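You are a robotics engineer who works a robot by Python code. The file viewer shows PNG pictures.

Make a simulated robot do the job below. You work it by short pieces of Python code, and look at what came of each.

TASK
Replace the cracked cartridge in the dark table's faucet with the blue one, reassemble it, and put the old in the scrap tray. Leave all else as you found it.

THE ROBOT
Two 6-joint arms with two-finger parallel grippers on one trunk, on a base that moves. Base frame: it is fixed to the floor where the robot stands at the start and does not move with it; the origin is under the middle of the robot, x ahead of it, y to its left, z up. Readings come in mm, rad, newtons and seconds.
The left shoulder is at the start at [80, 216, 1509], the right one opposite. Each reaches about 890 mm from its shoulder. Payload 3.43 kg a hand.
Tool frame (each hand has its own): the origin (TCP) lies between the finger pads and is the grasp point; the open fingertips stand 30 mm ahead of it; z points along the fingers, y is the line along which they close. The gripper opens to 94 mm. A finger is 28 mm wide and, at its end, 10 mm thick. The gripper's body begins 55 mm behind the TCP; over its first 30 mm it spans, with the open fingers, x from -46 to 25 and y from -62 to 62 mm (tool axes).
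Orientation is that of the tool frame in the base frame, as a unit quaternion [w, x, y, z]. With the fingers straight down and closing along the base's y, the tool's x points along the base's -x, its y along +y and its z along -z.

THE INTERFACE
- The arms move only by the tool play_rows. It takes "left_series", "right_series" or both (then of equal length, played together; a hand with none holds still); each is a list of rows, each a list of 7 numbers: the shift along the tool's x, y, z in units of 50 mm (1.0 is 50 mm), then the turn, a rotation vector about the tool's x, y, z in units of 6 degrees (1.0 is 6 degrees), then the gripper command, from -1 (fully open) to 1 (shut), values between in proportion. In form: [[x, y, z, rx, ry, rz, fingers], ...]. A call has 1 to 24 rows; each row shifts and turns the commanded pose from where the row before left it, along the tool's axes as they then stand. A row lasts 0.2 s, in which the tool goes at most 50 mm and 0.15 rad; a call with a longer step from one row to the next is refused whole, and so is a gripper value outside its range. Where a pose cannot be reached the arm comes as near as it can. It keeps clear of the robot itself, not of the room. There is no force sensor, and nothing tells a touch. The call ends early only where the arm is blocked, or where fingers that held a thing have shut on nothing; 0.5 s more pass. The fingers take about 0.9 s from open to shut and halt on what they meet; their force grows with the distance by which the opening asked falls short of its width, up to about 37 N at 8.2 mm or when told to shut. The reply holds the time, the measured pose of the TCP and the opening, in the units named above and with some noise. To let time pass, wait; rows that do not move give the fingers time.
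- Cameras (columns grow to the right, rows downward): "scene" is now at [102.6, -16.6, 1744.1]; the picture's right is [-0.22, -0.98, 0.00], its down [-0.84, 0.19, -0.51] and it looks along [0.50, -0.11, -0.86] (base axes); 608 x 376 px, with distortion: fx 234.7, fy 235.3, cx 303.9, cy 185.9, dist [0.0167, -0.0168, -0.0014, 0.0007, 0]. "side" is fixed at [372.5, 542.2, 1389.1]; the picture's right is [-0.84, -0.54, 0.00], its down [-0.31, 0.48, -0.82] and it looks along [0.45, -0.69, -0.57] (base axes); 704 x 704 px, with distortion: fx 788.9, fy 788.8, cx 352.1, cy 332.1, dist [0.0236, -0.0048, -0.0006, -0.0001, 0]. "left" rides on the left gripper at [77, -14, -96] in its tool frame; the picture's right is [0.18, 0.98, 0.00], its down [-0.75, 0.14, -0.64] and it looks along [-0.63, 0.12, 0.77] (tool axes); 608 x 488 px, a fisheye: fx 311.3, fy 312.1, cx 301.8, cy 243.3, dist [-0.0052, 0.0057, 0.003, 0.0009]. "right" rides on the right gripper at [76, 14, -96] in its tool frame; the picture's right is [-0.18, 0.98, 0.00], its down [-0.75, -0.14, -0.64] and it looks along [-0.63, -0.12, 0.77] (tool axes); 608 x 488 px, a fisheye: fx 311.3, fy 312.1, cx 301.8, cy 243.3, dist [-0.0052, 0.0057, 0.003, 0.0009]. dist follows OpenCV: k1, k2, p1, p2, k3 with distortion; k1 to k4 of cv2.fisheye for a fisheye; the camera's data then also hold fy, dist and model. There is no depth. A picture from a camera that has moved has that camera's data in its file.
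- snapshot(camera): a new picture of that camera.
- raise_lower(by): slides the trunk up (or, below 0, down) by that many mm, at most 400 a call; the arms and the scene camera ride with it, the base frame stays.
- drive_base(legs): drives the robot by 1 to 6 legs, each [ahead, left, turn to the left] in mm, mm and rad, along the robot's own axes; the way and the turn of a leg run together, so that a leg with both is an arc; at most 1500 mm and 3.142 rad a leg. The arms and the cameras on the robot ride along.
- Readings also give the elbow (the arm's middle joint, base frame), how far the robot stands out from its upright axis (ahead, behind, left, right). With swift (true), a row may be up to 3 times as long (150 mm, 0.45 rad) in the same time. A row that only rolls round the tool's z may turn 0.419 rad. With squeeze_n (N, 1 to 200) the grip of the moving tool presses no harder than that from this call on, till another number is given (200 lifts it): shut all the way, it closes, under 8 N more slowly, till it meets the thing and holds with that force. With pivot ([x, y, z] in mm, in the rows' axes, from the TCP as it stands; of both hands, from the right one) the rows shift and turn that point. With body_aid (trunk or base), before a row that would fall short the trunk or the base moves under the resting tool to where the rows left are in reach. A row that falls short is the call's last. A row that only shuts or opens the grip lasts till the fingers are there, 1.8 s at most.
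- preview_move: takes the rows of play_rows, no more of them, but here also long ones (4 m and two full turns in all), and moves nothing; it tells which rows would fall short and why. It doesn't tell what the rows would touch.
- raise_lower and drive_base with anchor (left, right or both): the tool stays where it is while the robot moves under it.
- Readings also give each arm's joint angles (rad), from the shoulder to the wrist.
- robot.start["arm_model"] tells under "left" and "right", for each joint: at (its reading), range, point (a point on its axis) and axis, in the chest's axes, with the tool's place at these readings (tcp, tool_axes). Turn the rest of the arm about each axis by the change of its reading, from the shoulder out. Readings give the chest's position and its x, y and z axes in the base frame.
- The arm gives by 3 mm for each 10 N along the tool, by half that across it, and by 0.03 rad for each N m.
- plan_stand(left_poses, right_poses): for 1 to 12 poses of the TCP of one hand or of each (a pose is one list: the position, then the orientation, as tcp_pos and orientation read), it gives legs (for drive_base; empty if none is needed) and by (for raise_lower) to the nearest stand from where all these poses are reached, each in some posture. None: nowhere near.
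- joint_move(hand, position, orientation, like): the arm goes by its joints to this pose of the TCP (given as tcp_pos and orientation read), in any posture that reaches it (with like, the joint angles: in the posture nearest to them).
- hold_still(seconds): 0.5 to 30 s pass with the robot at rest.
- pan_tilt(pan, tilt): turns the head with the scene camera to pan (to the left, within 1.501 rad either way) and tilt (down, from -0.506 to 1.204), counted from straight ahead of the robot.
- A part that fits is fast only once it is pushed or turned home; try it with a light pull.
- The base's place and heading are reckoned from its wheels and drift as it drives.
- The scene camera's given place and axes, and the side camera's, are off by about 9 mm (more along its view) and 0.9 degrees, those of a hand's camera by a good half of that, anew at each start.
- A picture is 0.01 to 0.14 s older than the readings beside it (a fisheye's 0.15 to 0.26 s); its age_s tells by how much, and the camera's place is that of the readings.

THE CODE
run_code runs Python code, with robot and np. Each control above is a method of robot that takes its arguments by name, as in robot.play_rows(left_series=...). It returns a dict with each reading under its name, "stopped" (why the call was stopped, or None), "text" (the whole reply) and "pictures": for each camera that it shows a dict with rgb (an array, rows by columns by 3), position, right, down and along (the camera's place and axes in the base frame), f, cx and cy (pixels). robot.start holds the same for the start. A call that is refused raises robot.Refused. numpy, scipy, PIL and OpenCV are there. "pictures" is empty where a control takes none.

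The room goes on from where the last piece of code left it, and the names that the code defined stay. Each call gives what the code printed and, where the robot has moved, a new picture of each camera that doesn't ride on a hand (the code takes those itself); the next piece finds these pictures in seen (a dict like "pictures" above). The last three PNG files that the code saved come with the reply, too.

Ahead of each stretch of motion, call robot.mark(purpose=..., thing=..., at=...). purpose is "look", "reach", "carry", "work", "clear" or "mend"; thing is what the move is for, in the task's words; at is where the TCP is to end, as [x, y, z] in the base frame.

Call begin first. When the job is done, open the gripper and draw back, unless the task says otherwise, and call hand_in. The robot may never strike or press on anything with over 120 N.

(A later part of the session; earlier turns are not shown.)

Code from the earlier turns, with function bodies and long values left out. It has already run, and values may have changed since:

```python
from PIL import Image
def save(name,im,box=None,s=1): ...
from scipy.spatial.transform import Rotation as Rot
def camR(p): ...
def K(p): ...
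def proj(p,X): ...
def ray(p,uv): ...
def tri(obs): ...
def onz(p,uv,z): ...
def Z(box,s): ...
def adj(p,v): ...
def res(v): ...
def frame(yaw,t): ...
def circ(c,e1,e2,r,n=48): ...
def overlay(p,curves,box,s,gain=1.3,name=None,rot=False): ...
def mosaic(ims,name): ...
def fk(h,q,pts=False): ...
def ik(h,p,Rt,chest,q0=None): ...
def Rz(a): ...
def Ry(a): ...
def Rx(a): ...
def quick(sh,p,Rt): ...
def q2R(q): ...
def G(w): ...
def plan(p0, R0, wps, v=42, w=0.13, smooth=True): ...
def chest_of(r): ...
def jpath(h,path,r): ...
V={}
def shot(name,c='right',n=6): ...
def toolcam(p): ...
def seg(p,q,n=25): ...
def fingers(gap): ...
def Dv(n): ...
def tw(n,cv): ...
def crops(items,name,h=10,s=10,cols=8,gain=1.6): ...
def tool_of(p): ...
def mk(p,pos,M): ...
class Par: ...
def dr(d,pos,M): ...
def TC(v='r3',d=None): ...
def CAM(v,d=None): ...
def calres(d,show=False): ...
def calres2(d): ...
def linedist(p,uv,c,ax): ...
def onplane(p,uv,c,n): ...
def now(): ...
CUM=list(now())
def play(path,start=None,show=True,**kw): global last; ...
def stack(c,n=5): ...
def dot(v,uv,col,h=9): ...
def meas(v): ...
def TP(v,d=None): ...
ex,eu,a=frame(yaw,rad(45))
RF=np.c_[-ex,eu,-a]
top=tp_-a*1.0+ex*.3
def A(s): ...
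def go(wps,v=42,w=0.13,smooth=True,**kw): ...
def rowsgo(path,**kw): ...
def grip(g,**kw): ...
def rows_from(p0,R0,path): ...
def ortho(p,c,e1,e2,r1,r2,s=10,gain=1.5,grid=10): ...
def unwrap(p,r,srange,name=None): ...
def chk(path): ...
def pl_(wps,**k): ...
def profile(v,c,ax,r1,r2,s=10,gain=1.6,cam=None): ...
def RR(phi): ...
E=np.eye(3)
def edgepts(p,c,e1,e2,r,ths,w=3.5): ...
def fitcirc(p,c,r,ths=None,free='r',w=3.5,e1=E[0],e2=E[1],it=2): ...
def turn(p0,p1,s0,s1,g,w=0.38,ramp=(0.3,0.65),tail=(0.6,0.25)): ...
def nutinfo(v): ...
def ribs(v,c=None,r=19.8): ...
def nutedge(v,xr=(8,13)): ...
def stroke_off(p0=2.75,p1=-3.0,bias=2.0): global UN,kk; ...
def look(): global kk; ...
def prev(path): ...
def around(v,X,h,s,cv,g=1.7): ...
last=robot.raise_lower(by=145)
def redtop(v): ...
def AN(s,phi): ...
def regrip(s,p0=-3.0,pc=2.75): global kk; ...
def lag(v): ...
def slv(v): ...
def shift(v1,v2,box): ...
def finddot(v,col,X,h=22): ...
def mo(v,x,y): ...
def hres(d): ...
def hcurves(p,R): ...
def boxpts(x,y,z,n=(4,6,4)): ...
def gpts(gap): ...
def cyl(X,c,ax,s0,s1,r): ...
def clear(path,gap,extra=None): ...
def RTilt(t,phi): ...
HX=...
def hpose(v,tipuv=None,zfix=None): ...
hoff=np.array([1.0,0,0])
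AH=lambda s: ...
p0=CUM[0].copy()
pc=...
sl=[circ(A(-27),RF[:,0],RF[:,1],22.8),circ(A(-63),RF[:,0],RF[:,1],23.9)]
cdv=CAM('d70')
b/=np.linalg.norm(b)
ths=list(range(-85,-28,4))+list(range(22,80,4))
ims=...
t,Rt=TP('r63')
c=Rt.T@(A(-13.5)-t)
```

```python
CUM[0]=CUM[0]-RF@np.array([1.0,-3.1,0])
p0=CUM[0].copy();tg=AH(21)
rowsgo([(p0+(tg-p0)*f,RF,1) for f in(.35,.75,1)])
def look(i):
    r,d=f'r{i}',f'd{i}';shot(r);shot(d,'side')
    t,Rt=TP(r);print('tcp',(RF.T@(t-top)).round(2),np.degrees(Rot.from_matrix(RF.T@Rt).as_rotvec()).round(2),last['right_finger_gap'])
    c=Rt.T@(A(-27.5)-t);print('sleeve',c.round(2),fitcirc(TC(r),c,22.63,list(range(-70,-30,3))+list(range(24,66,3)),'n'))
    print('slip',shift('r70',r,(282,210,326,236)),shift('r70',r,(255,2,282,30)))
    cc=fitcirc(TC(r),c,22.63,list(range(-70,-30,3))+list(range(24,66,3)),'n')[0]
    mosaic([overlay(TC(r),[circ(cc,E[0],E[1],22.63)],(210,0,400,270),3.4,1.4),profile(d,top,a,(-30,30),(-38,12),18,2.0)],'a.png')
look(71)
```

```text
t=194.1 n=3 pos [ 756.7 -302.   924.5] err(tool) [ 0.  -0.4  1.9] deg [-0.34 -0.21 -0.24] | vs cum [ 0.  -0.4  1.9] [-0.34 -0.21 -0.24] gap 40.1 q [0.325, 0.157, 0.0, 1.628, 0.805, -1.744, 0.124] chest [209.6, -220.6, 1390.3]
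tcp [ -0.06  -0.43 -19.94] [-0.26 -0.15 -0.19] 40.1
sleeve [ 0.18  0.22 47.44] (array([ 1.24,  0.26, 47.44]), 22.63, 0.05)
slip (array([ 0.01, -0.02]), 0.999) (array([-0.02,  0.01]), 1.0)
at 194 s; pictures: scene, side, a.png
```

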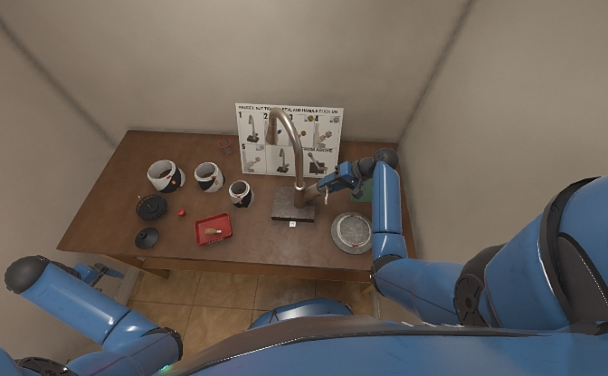

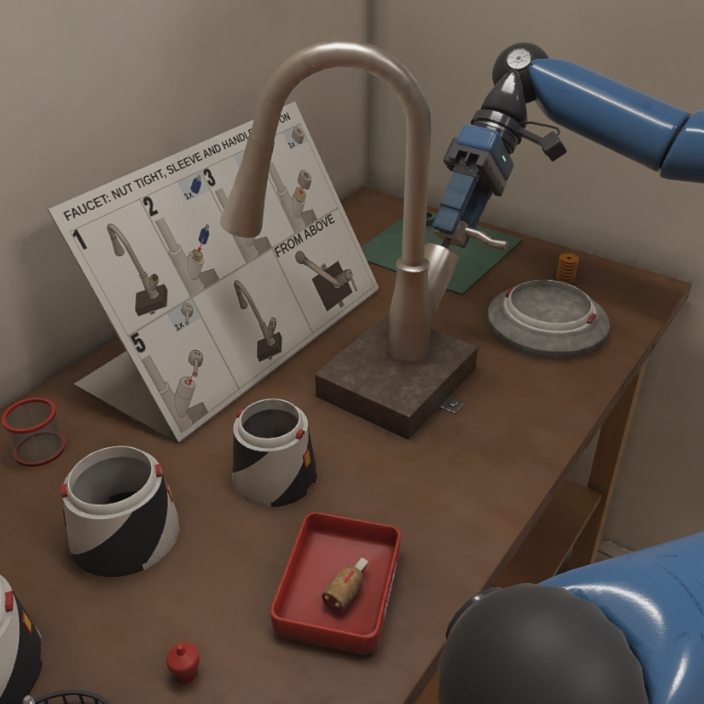

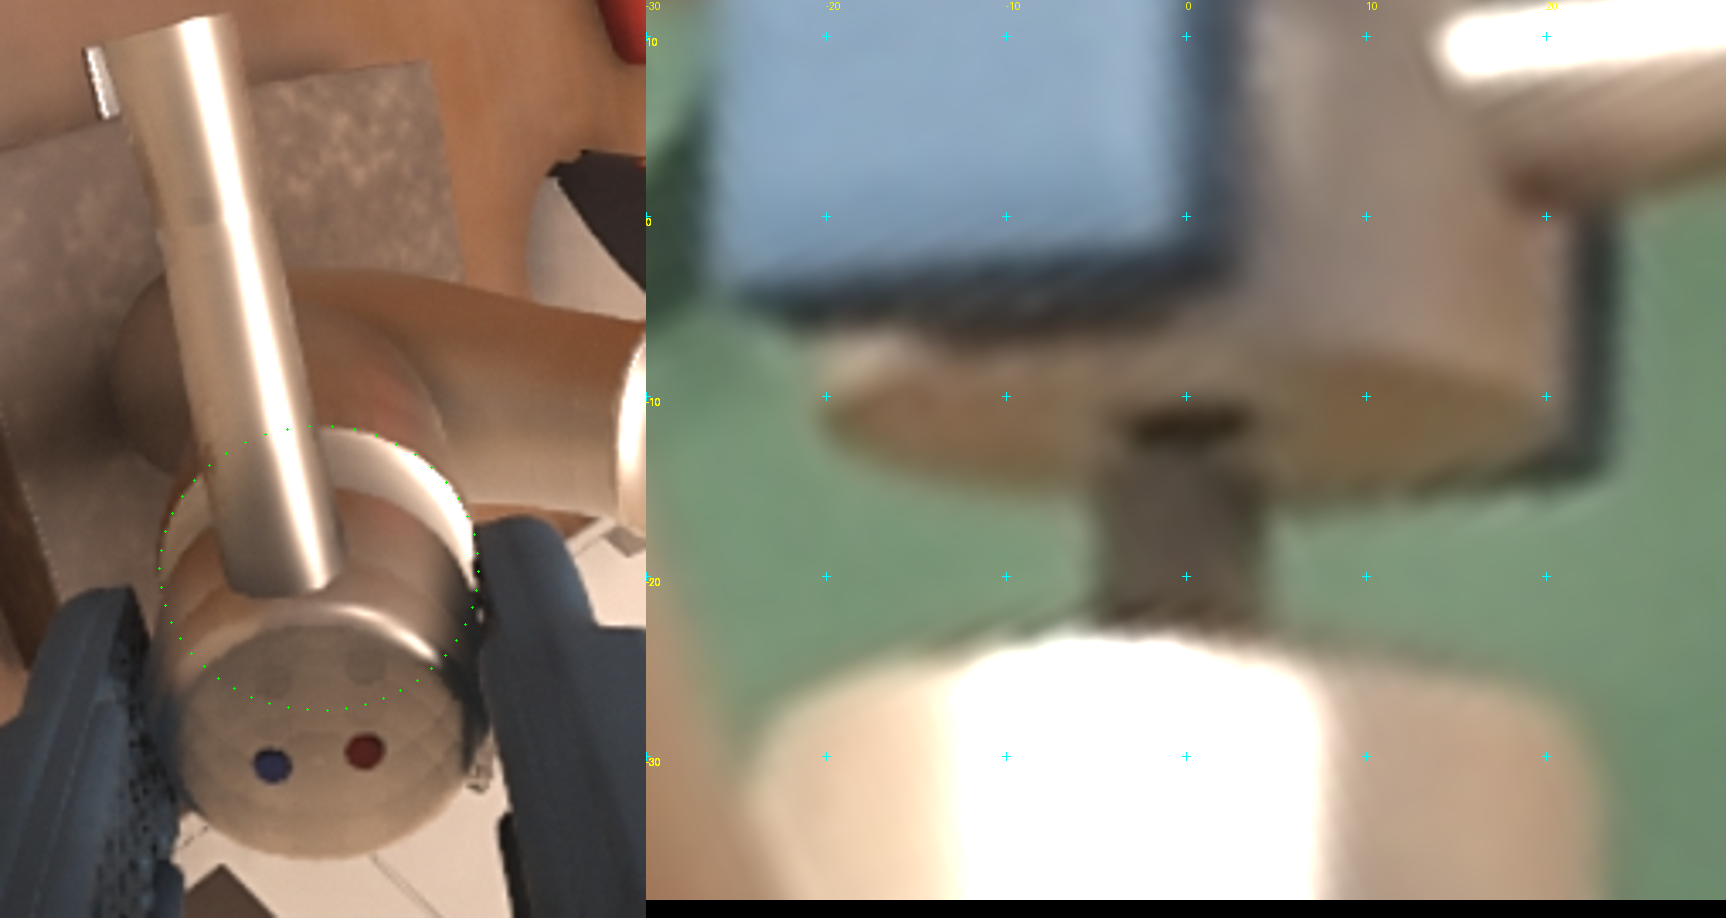

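```python
robot.mark(purpose='work',thing='faucet handle',at=[float(x) for x in AH(4.5)])
rowsgo([(AH(s),RF,1) for s in(19.5,18,16.5,15,13.5)])
look(72)
```

```text
t=195.3 n=5 pos [ 757.6 -298.3  921.3] err(tool) [-0.7 -0.  -0.6] deg [-0.28  0.22  0.14] | vs cum [-0.7 -0.  -0.6] [-0.28  0.22  0.14] gap 40.1 q [0.312, 0.161, 0.0, 1.606, 0.803, -1.731, 0.126] chest [209.5, -220.4, 1390.4]
tcp [ -1.69  -1.02 -13.57] [-0.23  0.2   0.12] 40.1
sleeve [ 1.55  0.85 41.08] (array([ 1.26,  1.1 , 41.08]), 22.63, 0.05)
slip (array([-0.  ,  0.03]), 0.999) (array([-0.04,  0.  ]), 1.0)
at 195 s; pictures: scene, side, a.png
```

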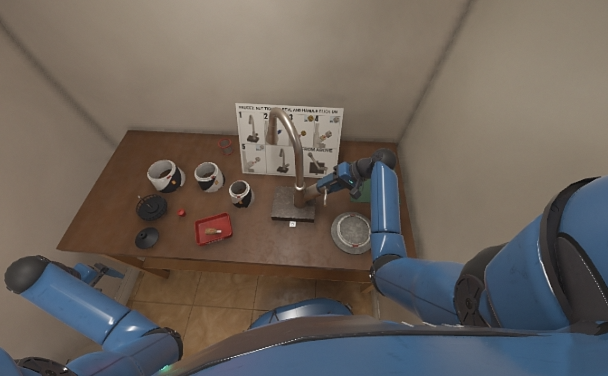

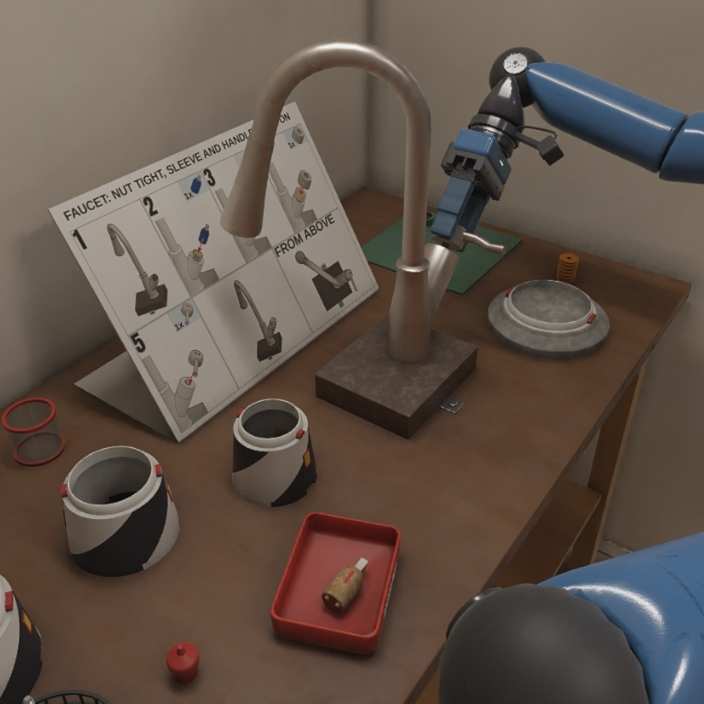

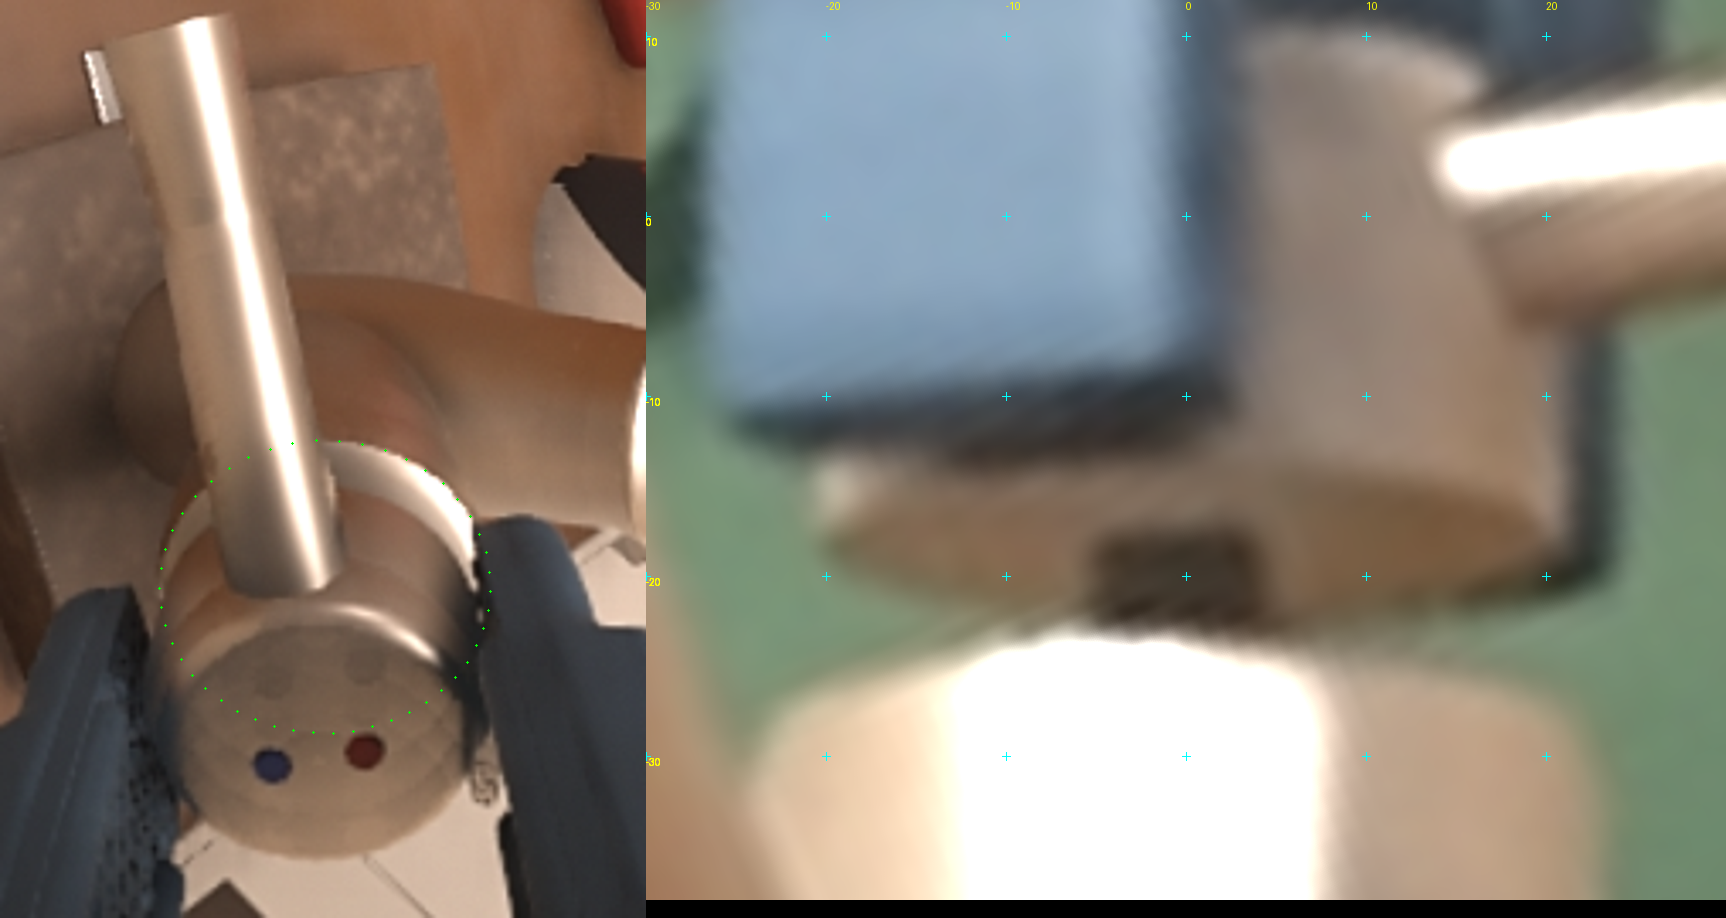

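```python
CUM[0]=CUM[0]-RF@np.array([0,0.9,0])
rowsgo([(AH(s),RF,1) for s in(11.5,9,6.5,4.5,2.5,0.5,-1,-2)])
look(73)
mosaic([profile(k,top,a,(-35,80),(-45,15),8) for k in('d73','d3')],'b.png')
u=proj(CAM('d3'),top+RF@[55,0,12])[0].round().astype(int);LB=(u[0]-18,u[1]-12,u[0]+22,u[1]+14);print(shift('d3','d73',LB),shift('d3','d73',(395,250,432,275)))
```

```text
t=197.1 n=8 pos [ 758.  -291.5  915.4] err(tool) [-0.7  0.7 -7.1] deg [-0.13 -0.23  0.09] | vs cum [-0.7  0.7 -7.1] [-0.13 -0.23  0.09] gap 40.1 q [0.291, 0.159, 0.0, 1.592, 0.794, -1.698, 0.127] chest [210.1, -222.0, 1390.9]
tcp [-1.38  0.04 -4.25] [-0.1  -0.25  0.19] 40.1
sleeve [ 1.52 -0.1  31.75] (array([ 1.49,  0.12, 31.75]), 22.63, 0.05)
slip (array([-0.02,  0.15]), 0.997) (array([-0.15,  0.15]), 1.0)
(array([-0.01, -0.05]), 0.997) (array([0.09, 0.02]), 0.998)
at 197 s; pictures: scene, side, a.png, b.png
```

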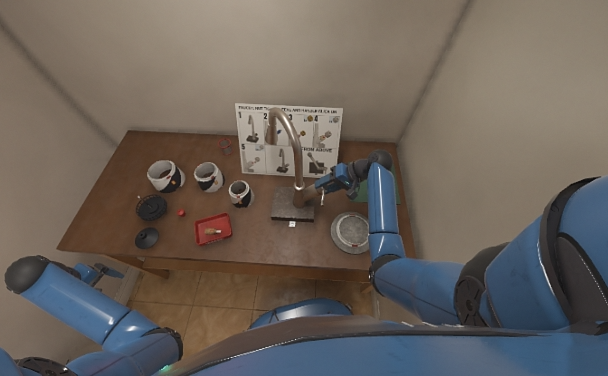

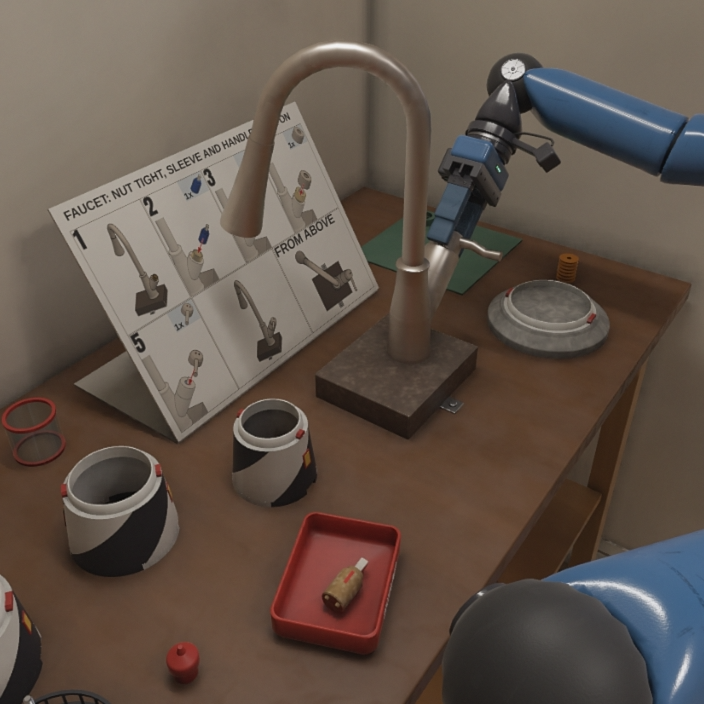

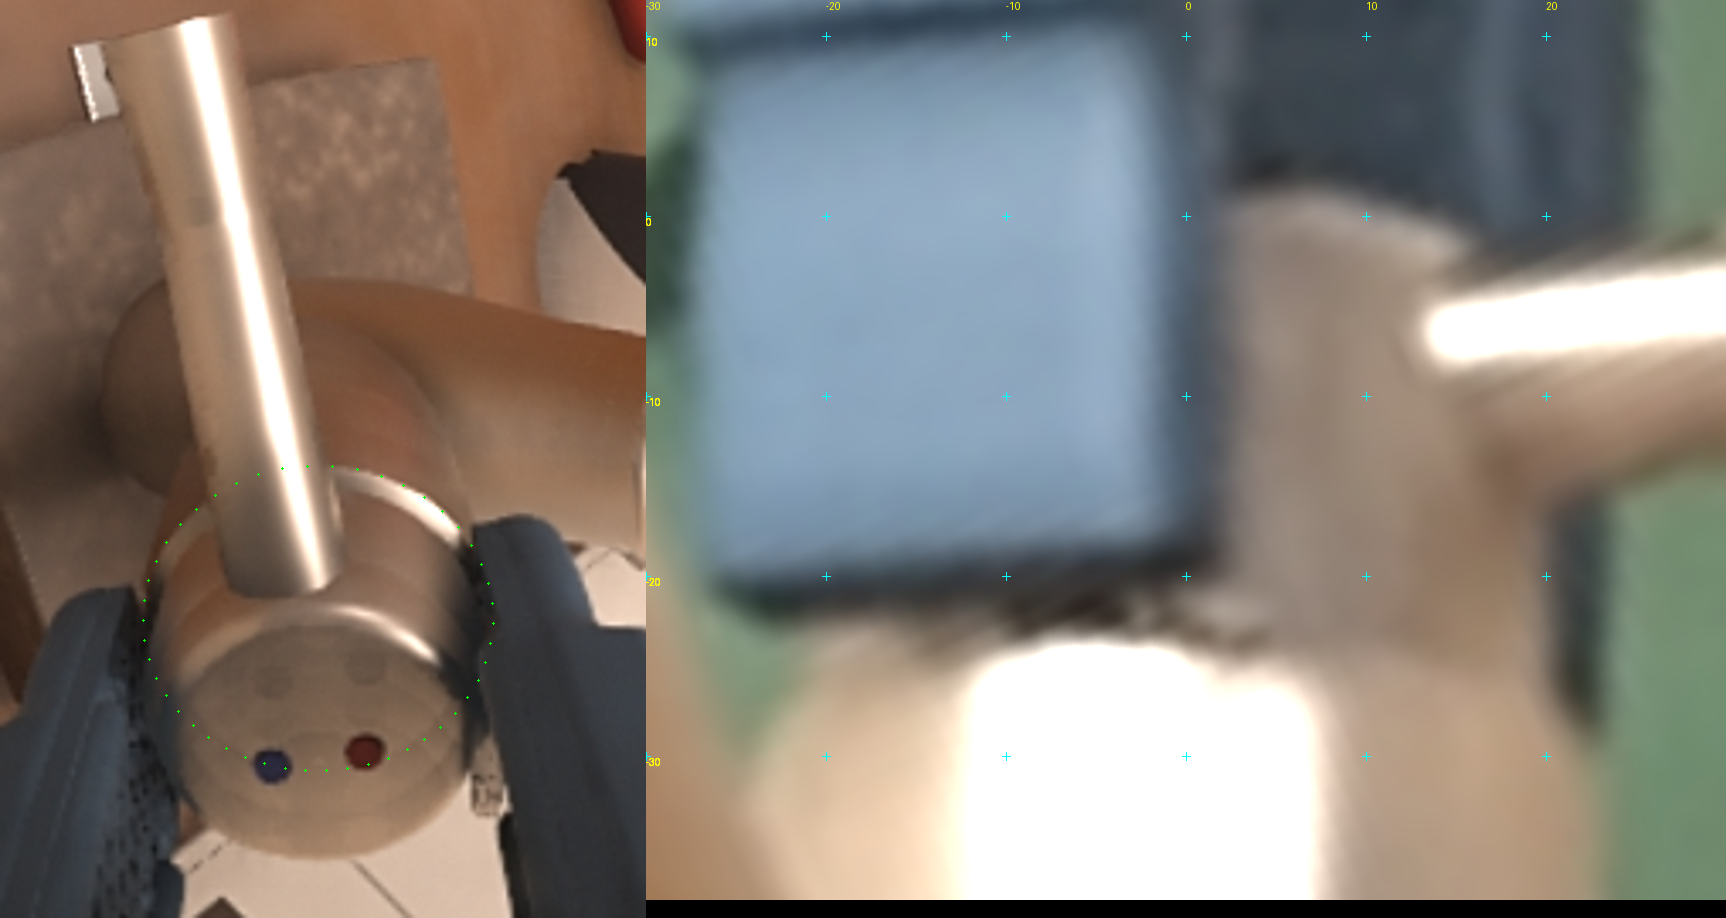

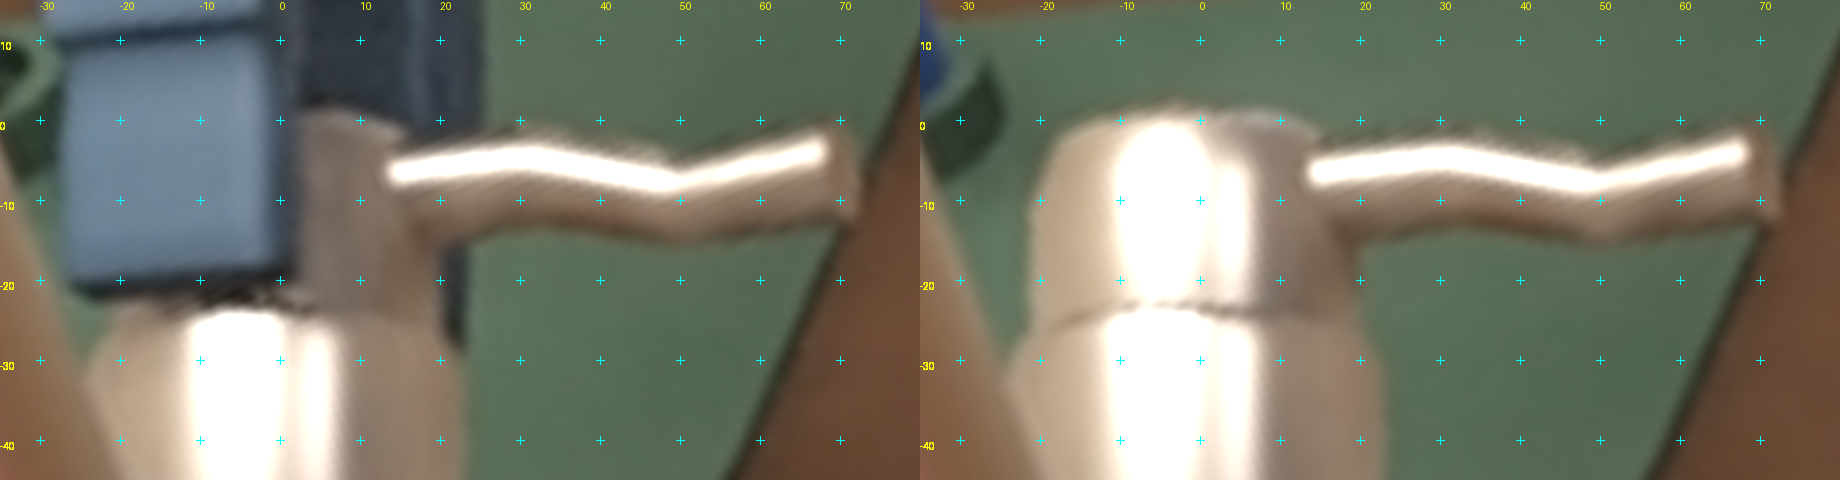

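```python
robot.mark(purpose='work',thing='faucet handle (light pull check)',at=[float(x) for x in AH(7.4)])
rowsgo([(AH(s),RF,1) for s in(0.5,3.5,5.5,6.7,7.4)])
look(74)
print(shift('d3','d74',LB),shift('d73','d74',LB),shift('d72','d73',(470,100,520,150)),shift('d73','d74',(470,100,520,150)))
mosaic([profile(k,top,a,(-35,80),(-45,15),8) for k in('d74','d3')],'b.png')
```

```text
t=198.2 n=5 pos [ 758.  -291.4  915.4] err(tool) [-0.7  0.6  2.3] deg [-0.09 -0.25  0.11] | vs cum [-0.7  0.6  2.3] [-0.09 -0.25  0.11] gap 40.1 q [0.297, 0.154, 0.0, 1.602, 0.796, -1.703, 0.127] chest [211.4, -221.3, 1390.7]
tcp [-1.39  0.06 -4.27] [-0.08 -0.25  0.2 ] 40.1
sleeve [ 1.53 -0.12 31.76] (array([ 1.51,  0.1 , 31.76]), 22.63, 0.04)
slip (array([-0.04,  0.16]), 0.997) (array([-0.23,  0.17]), 1.0)
(array([-0.03, -0.08]), 0.997) (array([ 0.  , -0.04]), 0.999) (array([-2.87,  6.34]), 0.985) (array([-0.02, -0.02]), 1.0)
at 198 s; pictures: scene, side, a.png, b.png
```

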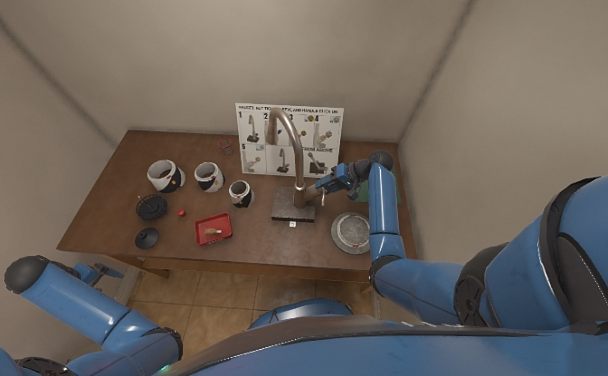

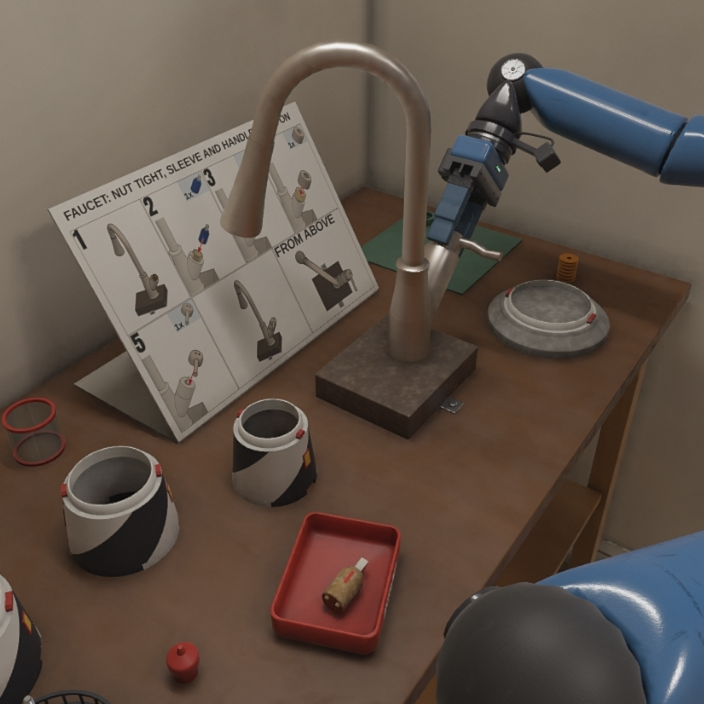

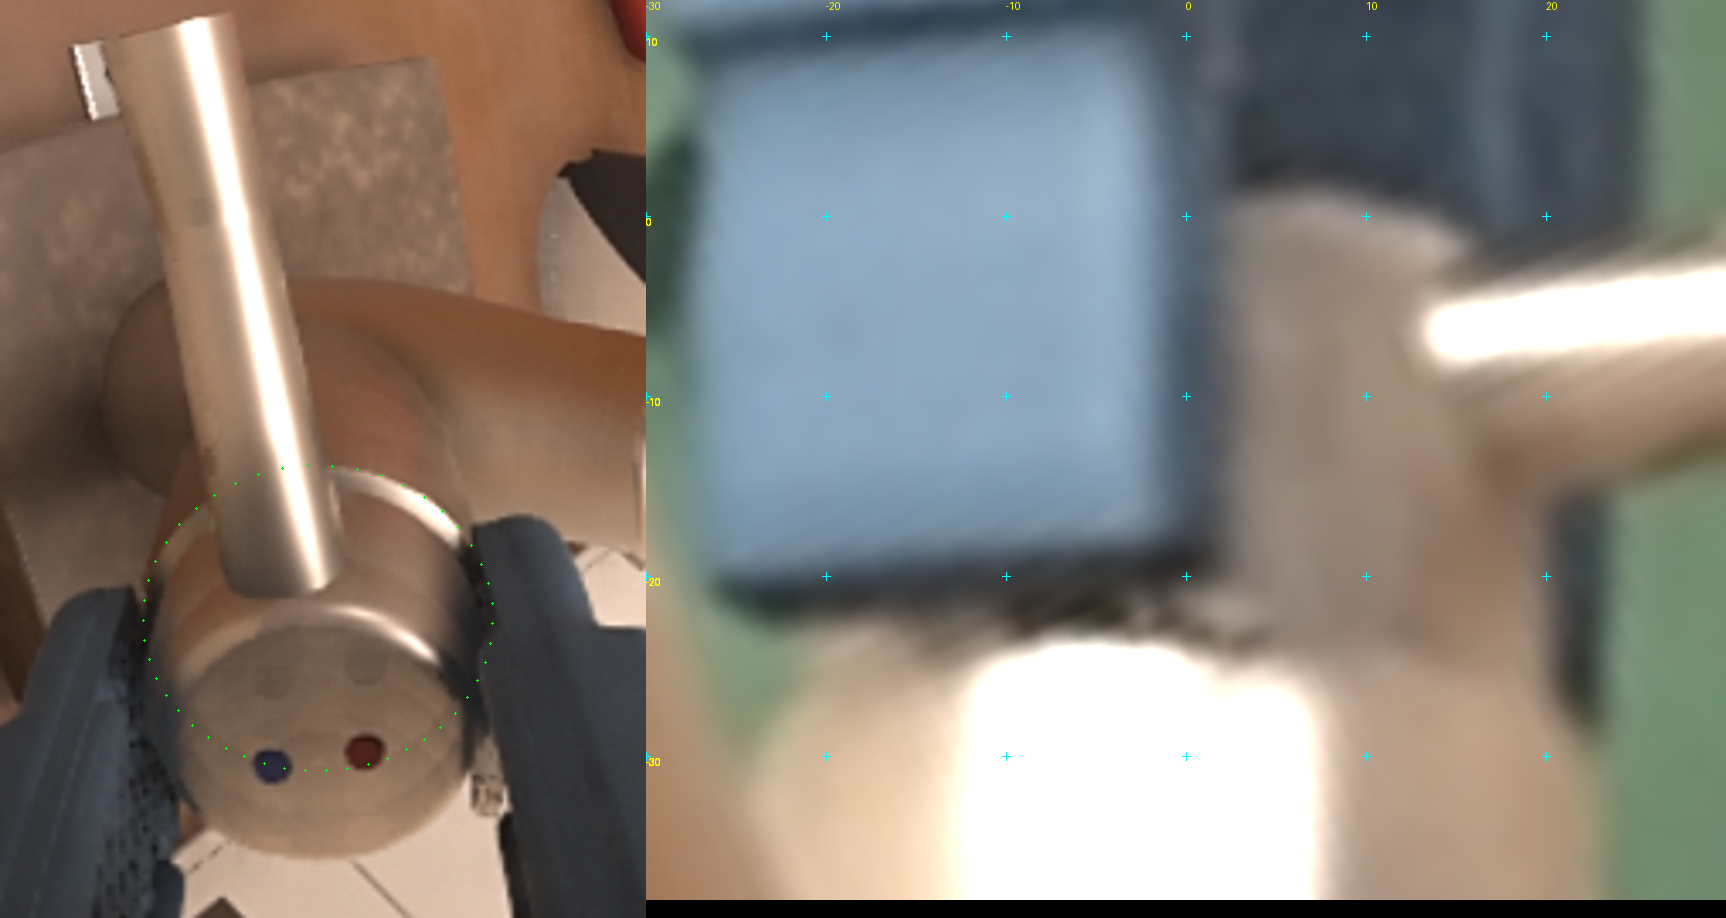

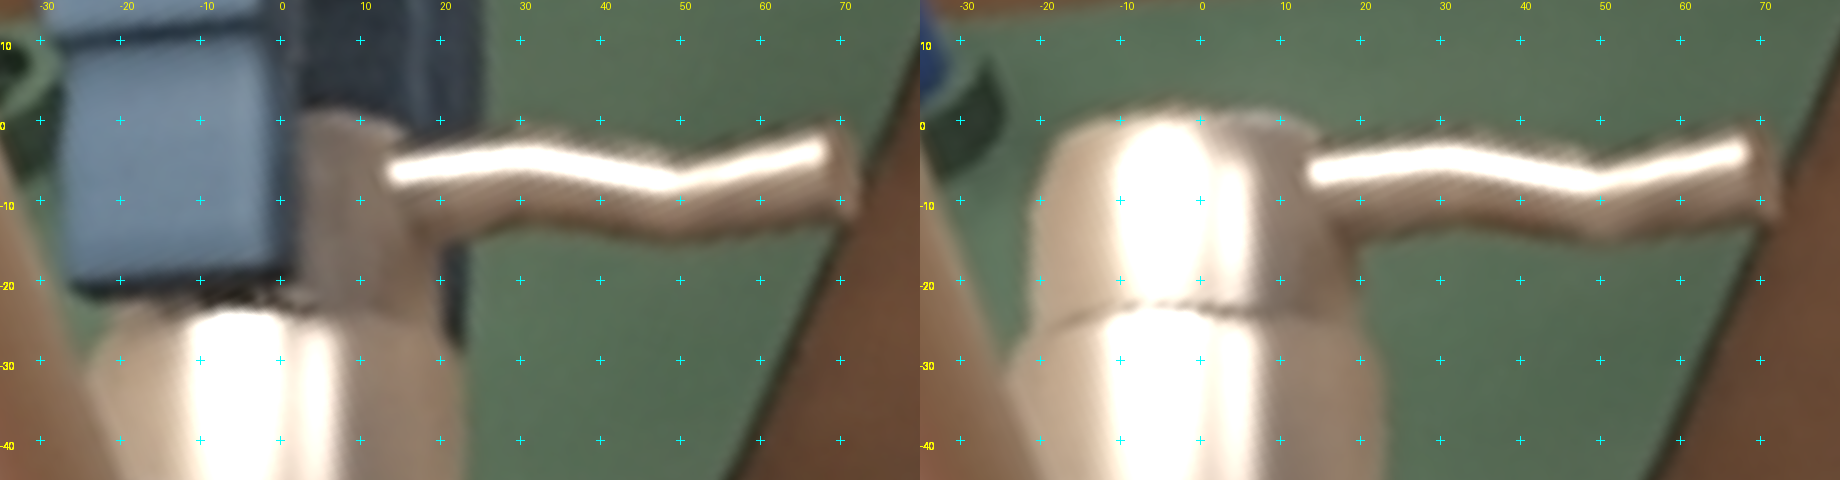

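```python
endp=A(150)+np.array([-20,0,0])
robot.mark(purpose='clear',thing='faucet handle',at=[float(x) for x in endp])
grip(G(64))
shot('r75');shot('d75','side')
t,Rt=TP('r75');print('tcp',(RF.T@(t-top)).round(2),last['right_finger_gap'])
print('lever',shift('d3','d75',LB),'hand',shift('d74','d75',(470,100,520,150)),shift('d74','d75',(455,125,495,150)))
mosaic([profile(k,top,a,(-35,80),(-45,15),8) for k in('d75','d3')],'b.png')
```

```text
t=199.4 n=1 pos [ 755.7 -292.8  916.1] err(tool) [1.5 0.1 0.7] deg [-0.2  -0.05  0.06] | vs cum [1.5 0.1 0.7] [-0.2  -0.05  0.06] gap 64.3 q [0.298, 0.154, 0.0, 1.606, 0.798, -1.71, 0.126] chest [210.8, -220.2, 1390.6]
tcp [ 0.29  0.28 -6.37] 64.3
lever (array([ 0.04, -0.02]), 0.994) hand (array([ 1.6 , -1.24]), 0.993) (array([ 1.64, -1.25]), 0.986)
at 199 s; pictures: scene, side, b.png
```

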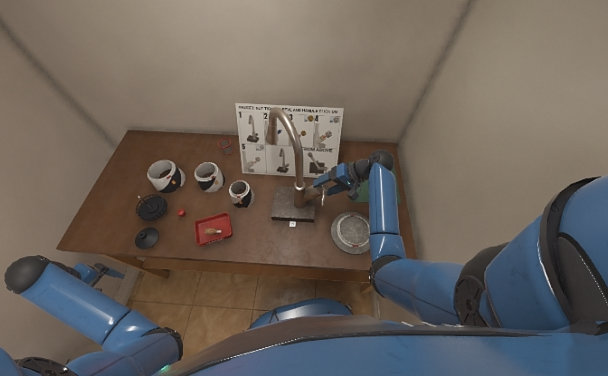

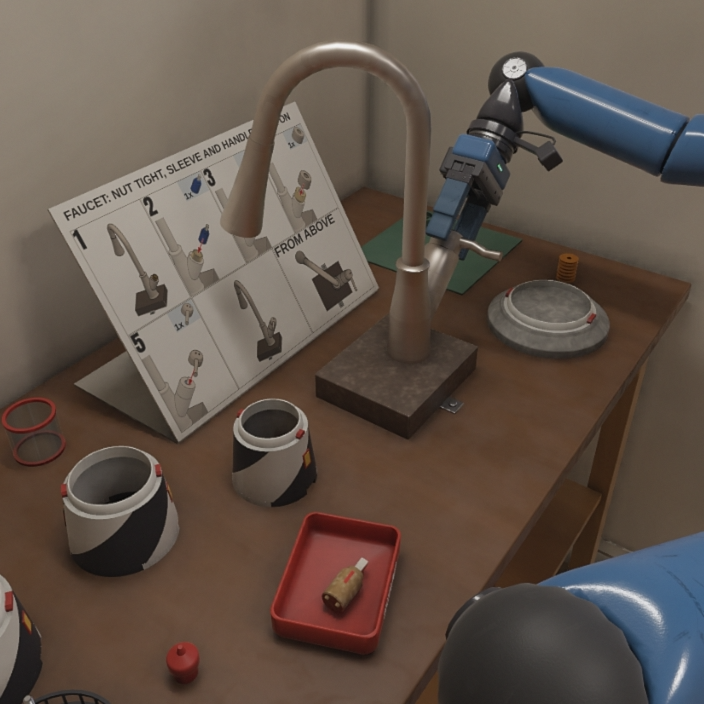

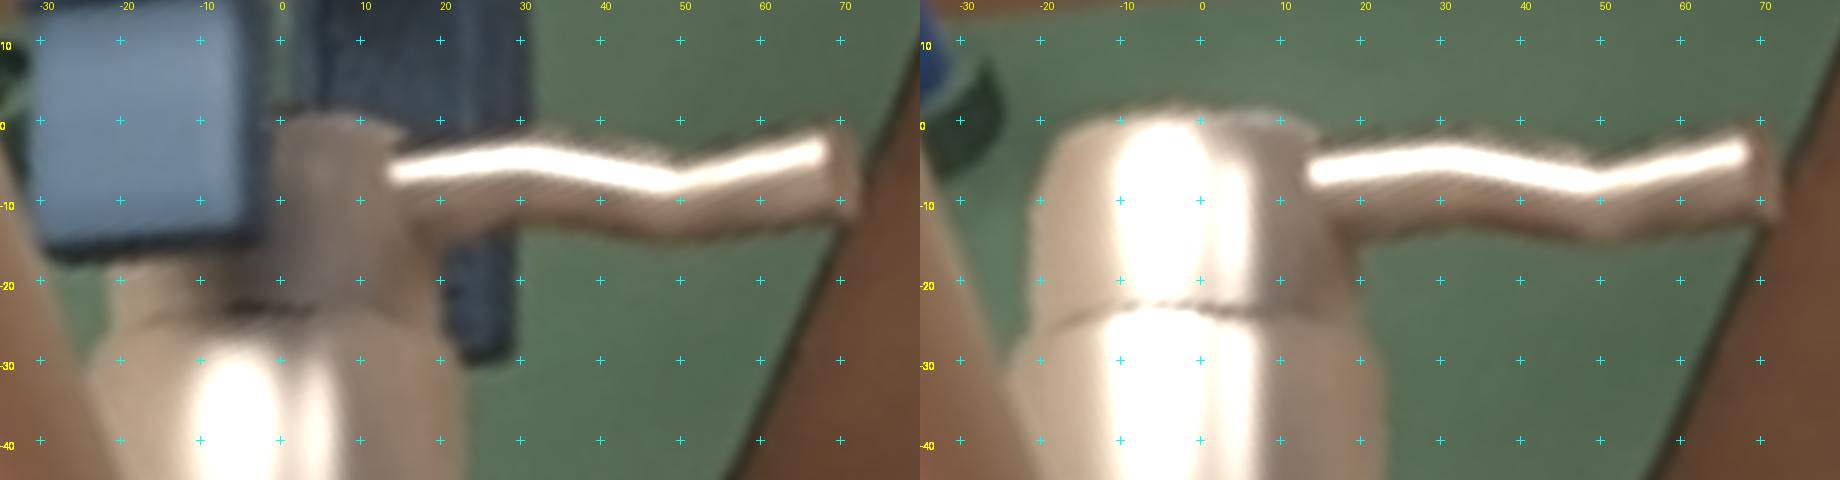

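```python
path=pl_([(AH(45),RF,G(64),20),(endp,RF,-1,36)])
print(clear(path,64))
if chk(path) and prev(path):
    rowsgo(path)
    shot('r76');shot('d76','side');shot('s76','scene')
    print('lever',shift('d3','d76',LB))
    I=lambda k,g=1.3:Image.fromarray(np.clip(V[k]['rgb']*g,0,255).astype(np.uint8))
    mosaic([I('d0'),I('d76'),Image.fromarray(np.clip(np.abs(V['d0']['rgb'].astype(float)-V['d76']['rgb'])*4,0,255).astype(np.uint8))],'a.png')
    mosaic([I('r76'),I('s76'),I('s3')],'b.png')
    mosaic([profile(k,top,a,(-35,80),(-85,15),8) for k in('d76','d0')],'c.png')
```

```text
[ 13.  27.  43.  68.  97. 125. 136.]
n 7 wrist -2.01 roll 0.13 0.18 elbow q 1.61 err 23.6 elbow z 1039.0
at 199 s; pictures: none, as the robot has not moved
```

```python
endp=A(130)+np.array([0,-15,0])
path=pl_([(AH(45),RF,G(64),20),(endp,RTilt(32,0),-1,36)])
print(clear(path,64))
ok=chk(path)
if not ok:
    for e_,t_ in[(A(110)+[0,-30,-10],45),(A(110)+[0,-30,-10],38),(A(100)+[0,-30,-15],45)]:
        path=pl_([(AH(45),RF,G(64),20),(e_,RTilt(t_,0),-1,36)]);endp=e_;print(e_,t_,clear(path,64))
        ok=chk(path)
        if ok: break
if ok and prev(path) and clear(path,64).min()>8:
    robot.mark(purpose='clear',thing='faucet handle',at=[float(x) for x in endp])
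    rowsgo(path)
    shot('r76');shot('d76','side');shot('s76','scene')
    print('lever',shift('d3','d76',LB))
    I_=lambda k,g=1.3:Image.fromarray(np.clip(V[k]['rgb']*g,0,255).astype(np.uint8))
    mosaic([I_('d0'),I_('d76'),Image.fromarray(np.clip(np.abs(V['d0']['rgb'].astype(float)-V['d76']['rgb'])*4,0,255).astype(np.uint8))],'a.png')
    mosaic([I_('r76'),I_('s76'),I_('s3')],'b.png')
    mosaic([profile(k,top,a,(-35,80),(-85,15),8) for k in('d76','d0')],'c.png')
```

```text
[ 14.  31.  48.  75. 104. 116.]
n 6 wrist -2.01 roll 0.13 0.17 elbow q 1.62 err 23.9 elbow z 1039.0
[ 752.448 -395.911  979.095] 45 [ 13.  29.  43.  67.  95. 107.]
n 6 wrist -2.0 roll 0.09 0.13 elbow q 1.61 err 0.0 elbow z 1039.0
every row is in reach
t=201.0 n=6 pos [ 751.7 -394.8  978.9] err(tool) [0.8 0.6 0.9] deg [-0.22  0.01 -0.07] | vs cum [0.8 0.6 0.9] [-0.22  0.01 -0.07] gap 93.9 q [0.541, 0.223, 0.0, 1.709, 0.855, -2.0, 0.093] chest [210.3, -220.0, 1390.5]
lever (array([-0.1 , -0.16]), 0.992)
at 201 s; pictures: scene, side, b.png, c.png
```

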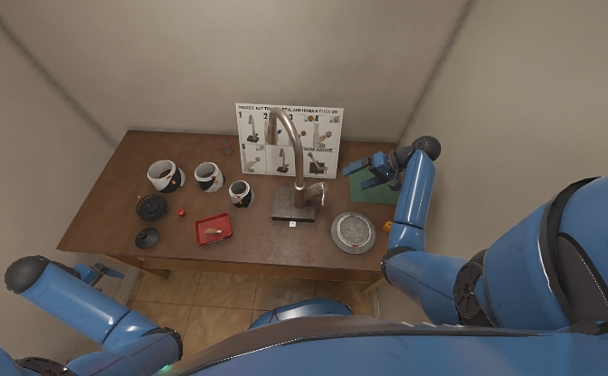

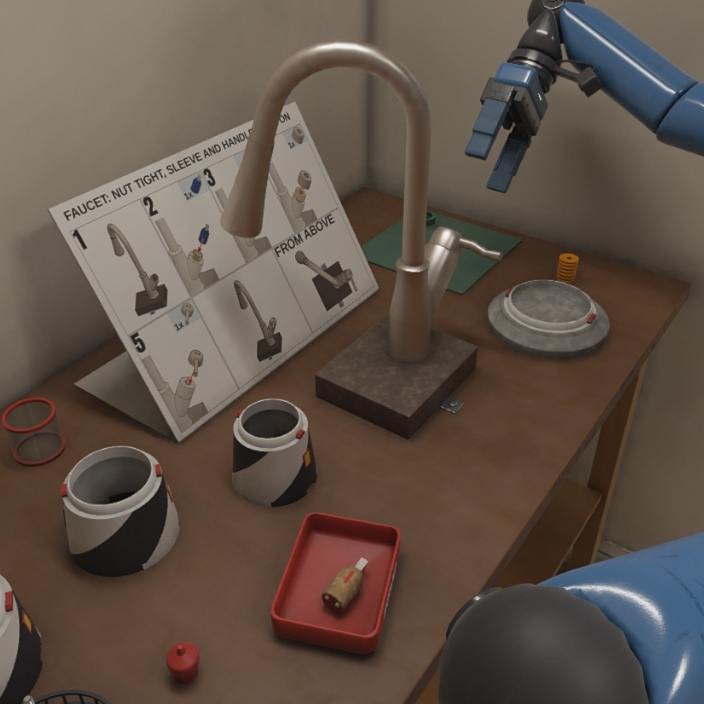

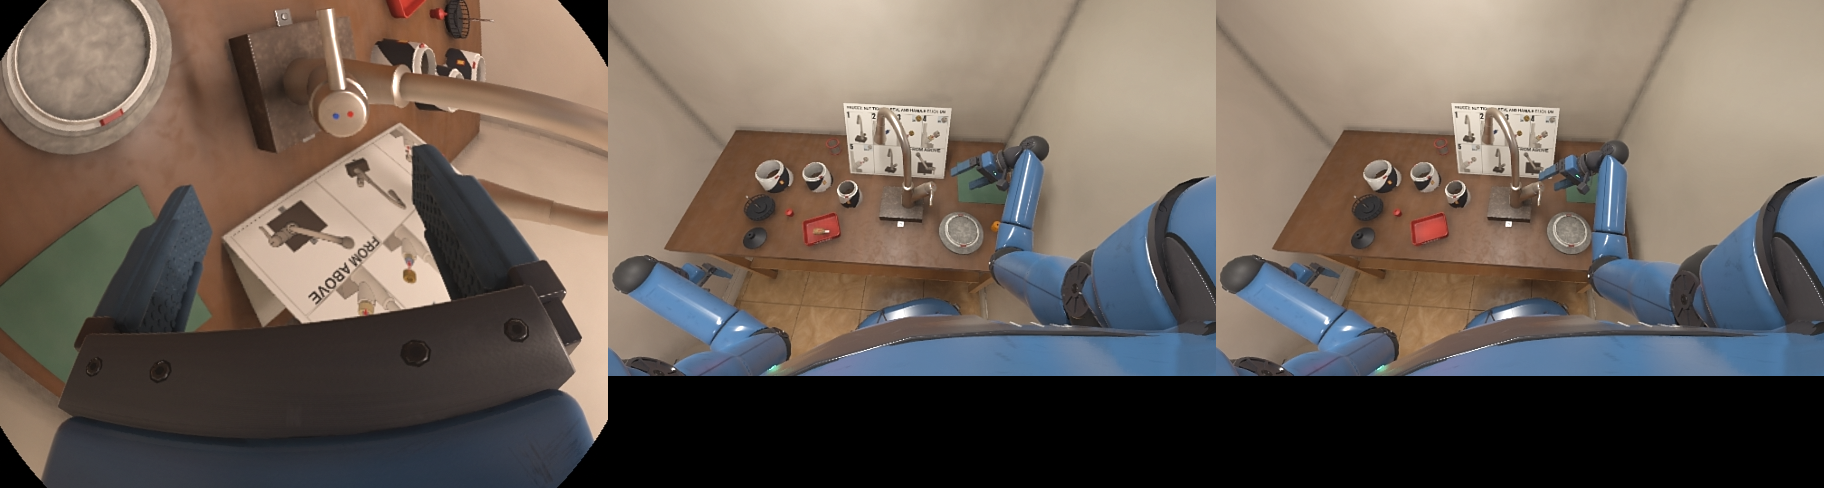

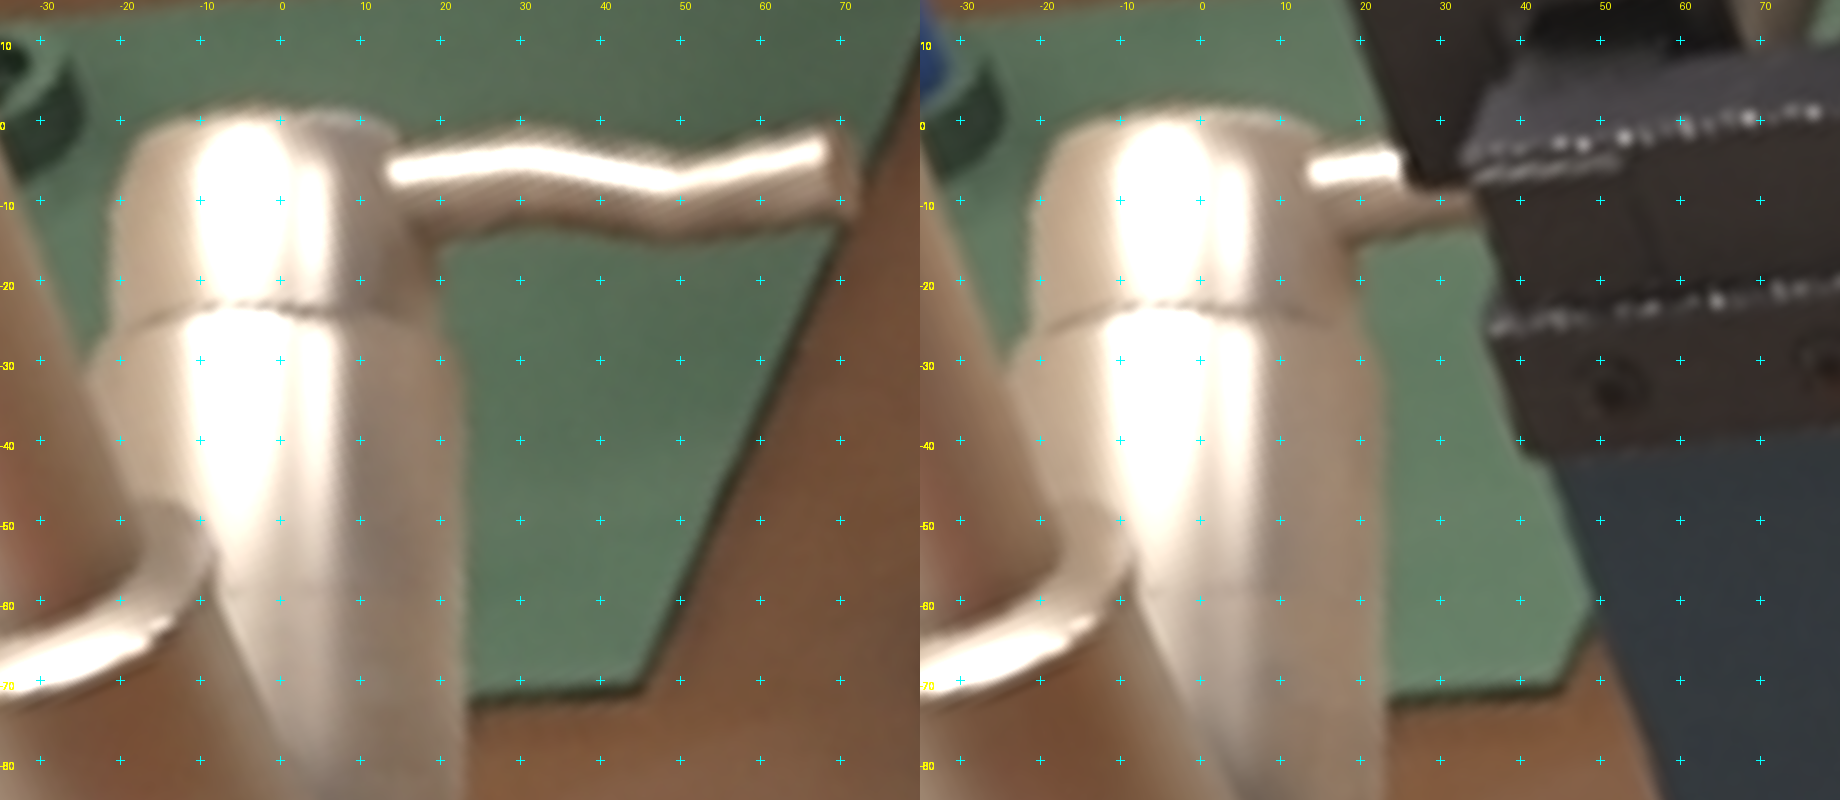

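```python
mosaic([I_('d3'),I_('d76'),Image.fromarray(np.clip(np.abs(V['d3']['rgb'].astype(float)-V['d76']['rgb'])*4,0,255).astype(np.uint8))],'final.png')
for n,bx in dict(plate=(485,283,615,358),spool=(552,248,584,282),tray=(270,600,330,640),sheet=(60,180,220,400),cone1=(228,395,320,505),cone2=(60,445,182,578),ring=(2,395,68,468),knob=(162,638,204,686)).items(): print(n,shift('d3','d76',bx))
print(last['left_finger_gap'],last['right_finger_gap'])
```

```text
plate (array([-0.12, -0.07]), 0.99)
spool (array([0.07, 0.05]), 0.969)
tray (array([-0.88,  0.13]), 0.904)
sheet (array([-0.,  0.]), 1.0)
cone1 (array([-0.,  0.]), 1.0)
cone2 (array([0., 0.]), 1.0)
ring (array([-0.01,  0.  ]), 0.999)
knob (array([-0.01, -0.  ]), 1.0)
93.9 93.9
at 201 s; pictures: none, as the robot has not moved
```

```python
im=Image.open('final.png');im.resize((1800,600),Image.LANCZOS).save('a.png')
```

```text
at 201 s; pictures: a.png
```

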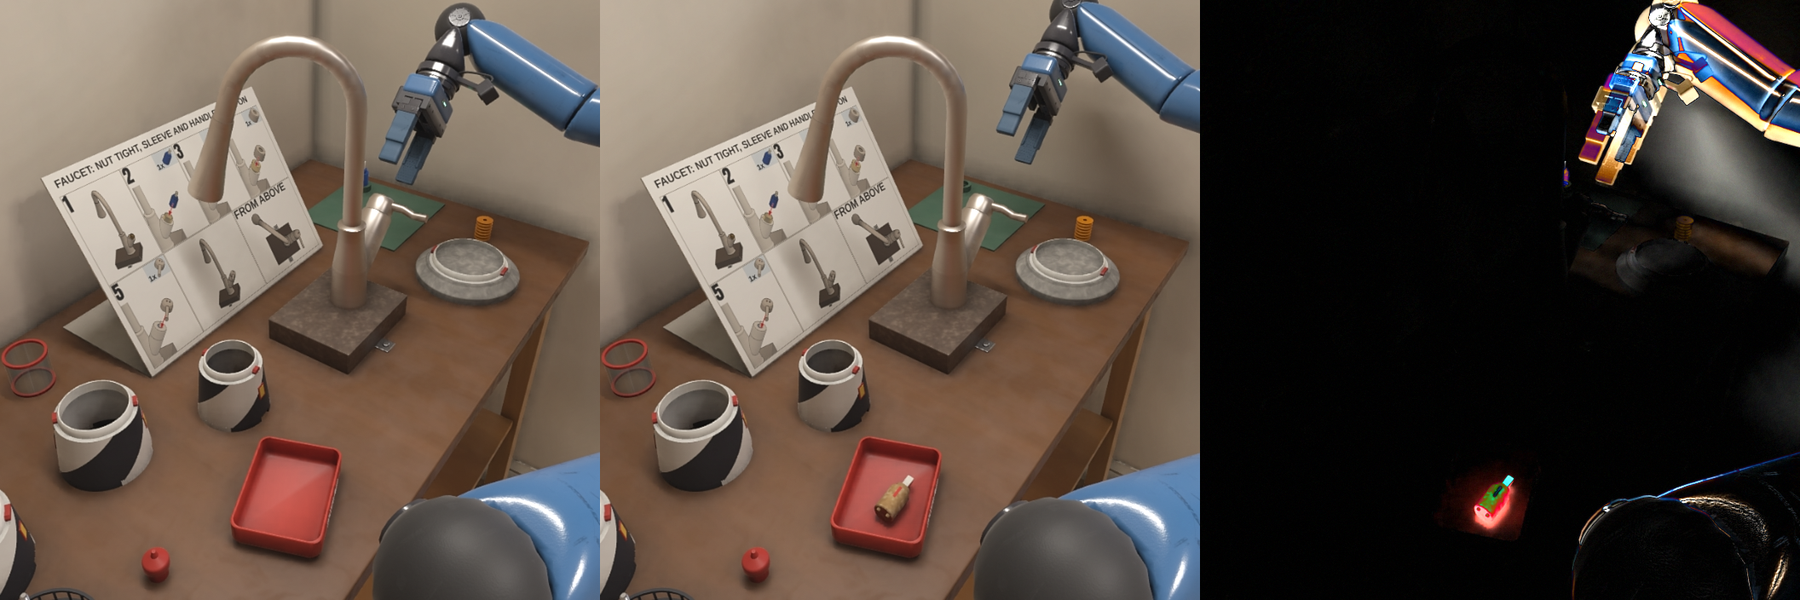

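Request:
hand_in()

```text
Handed in.
```

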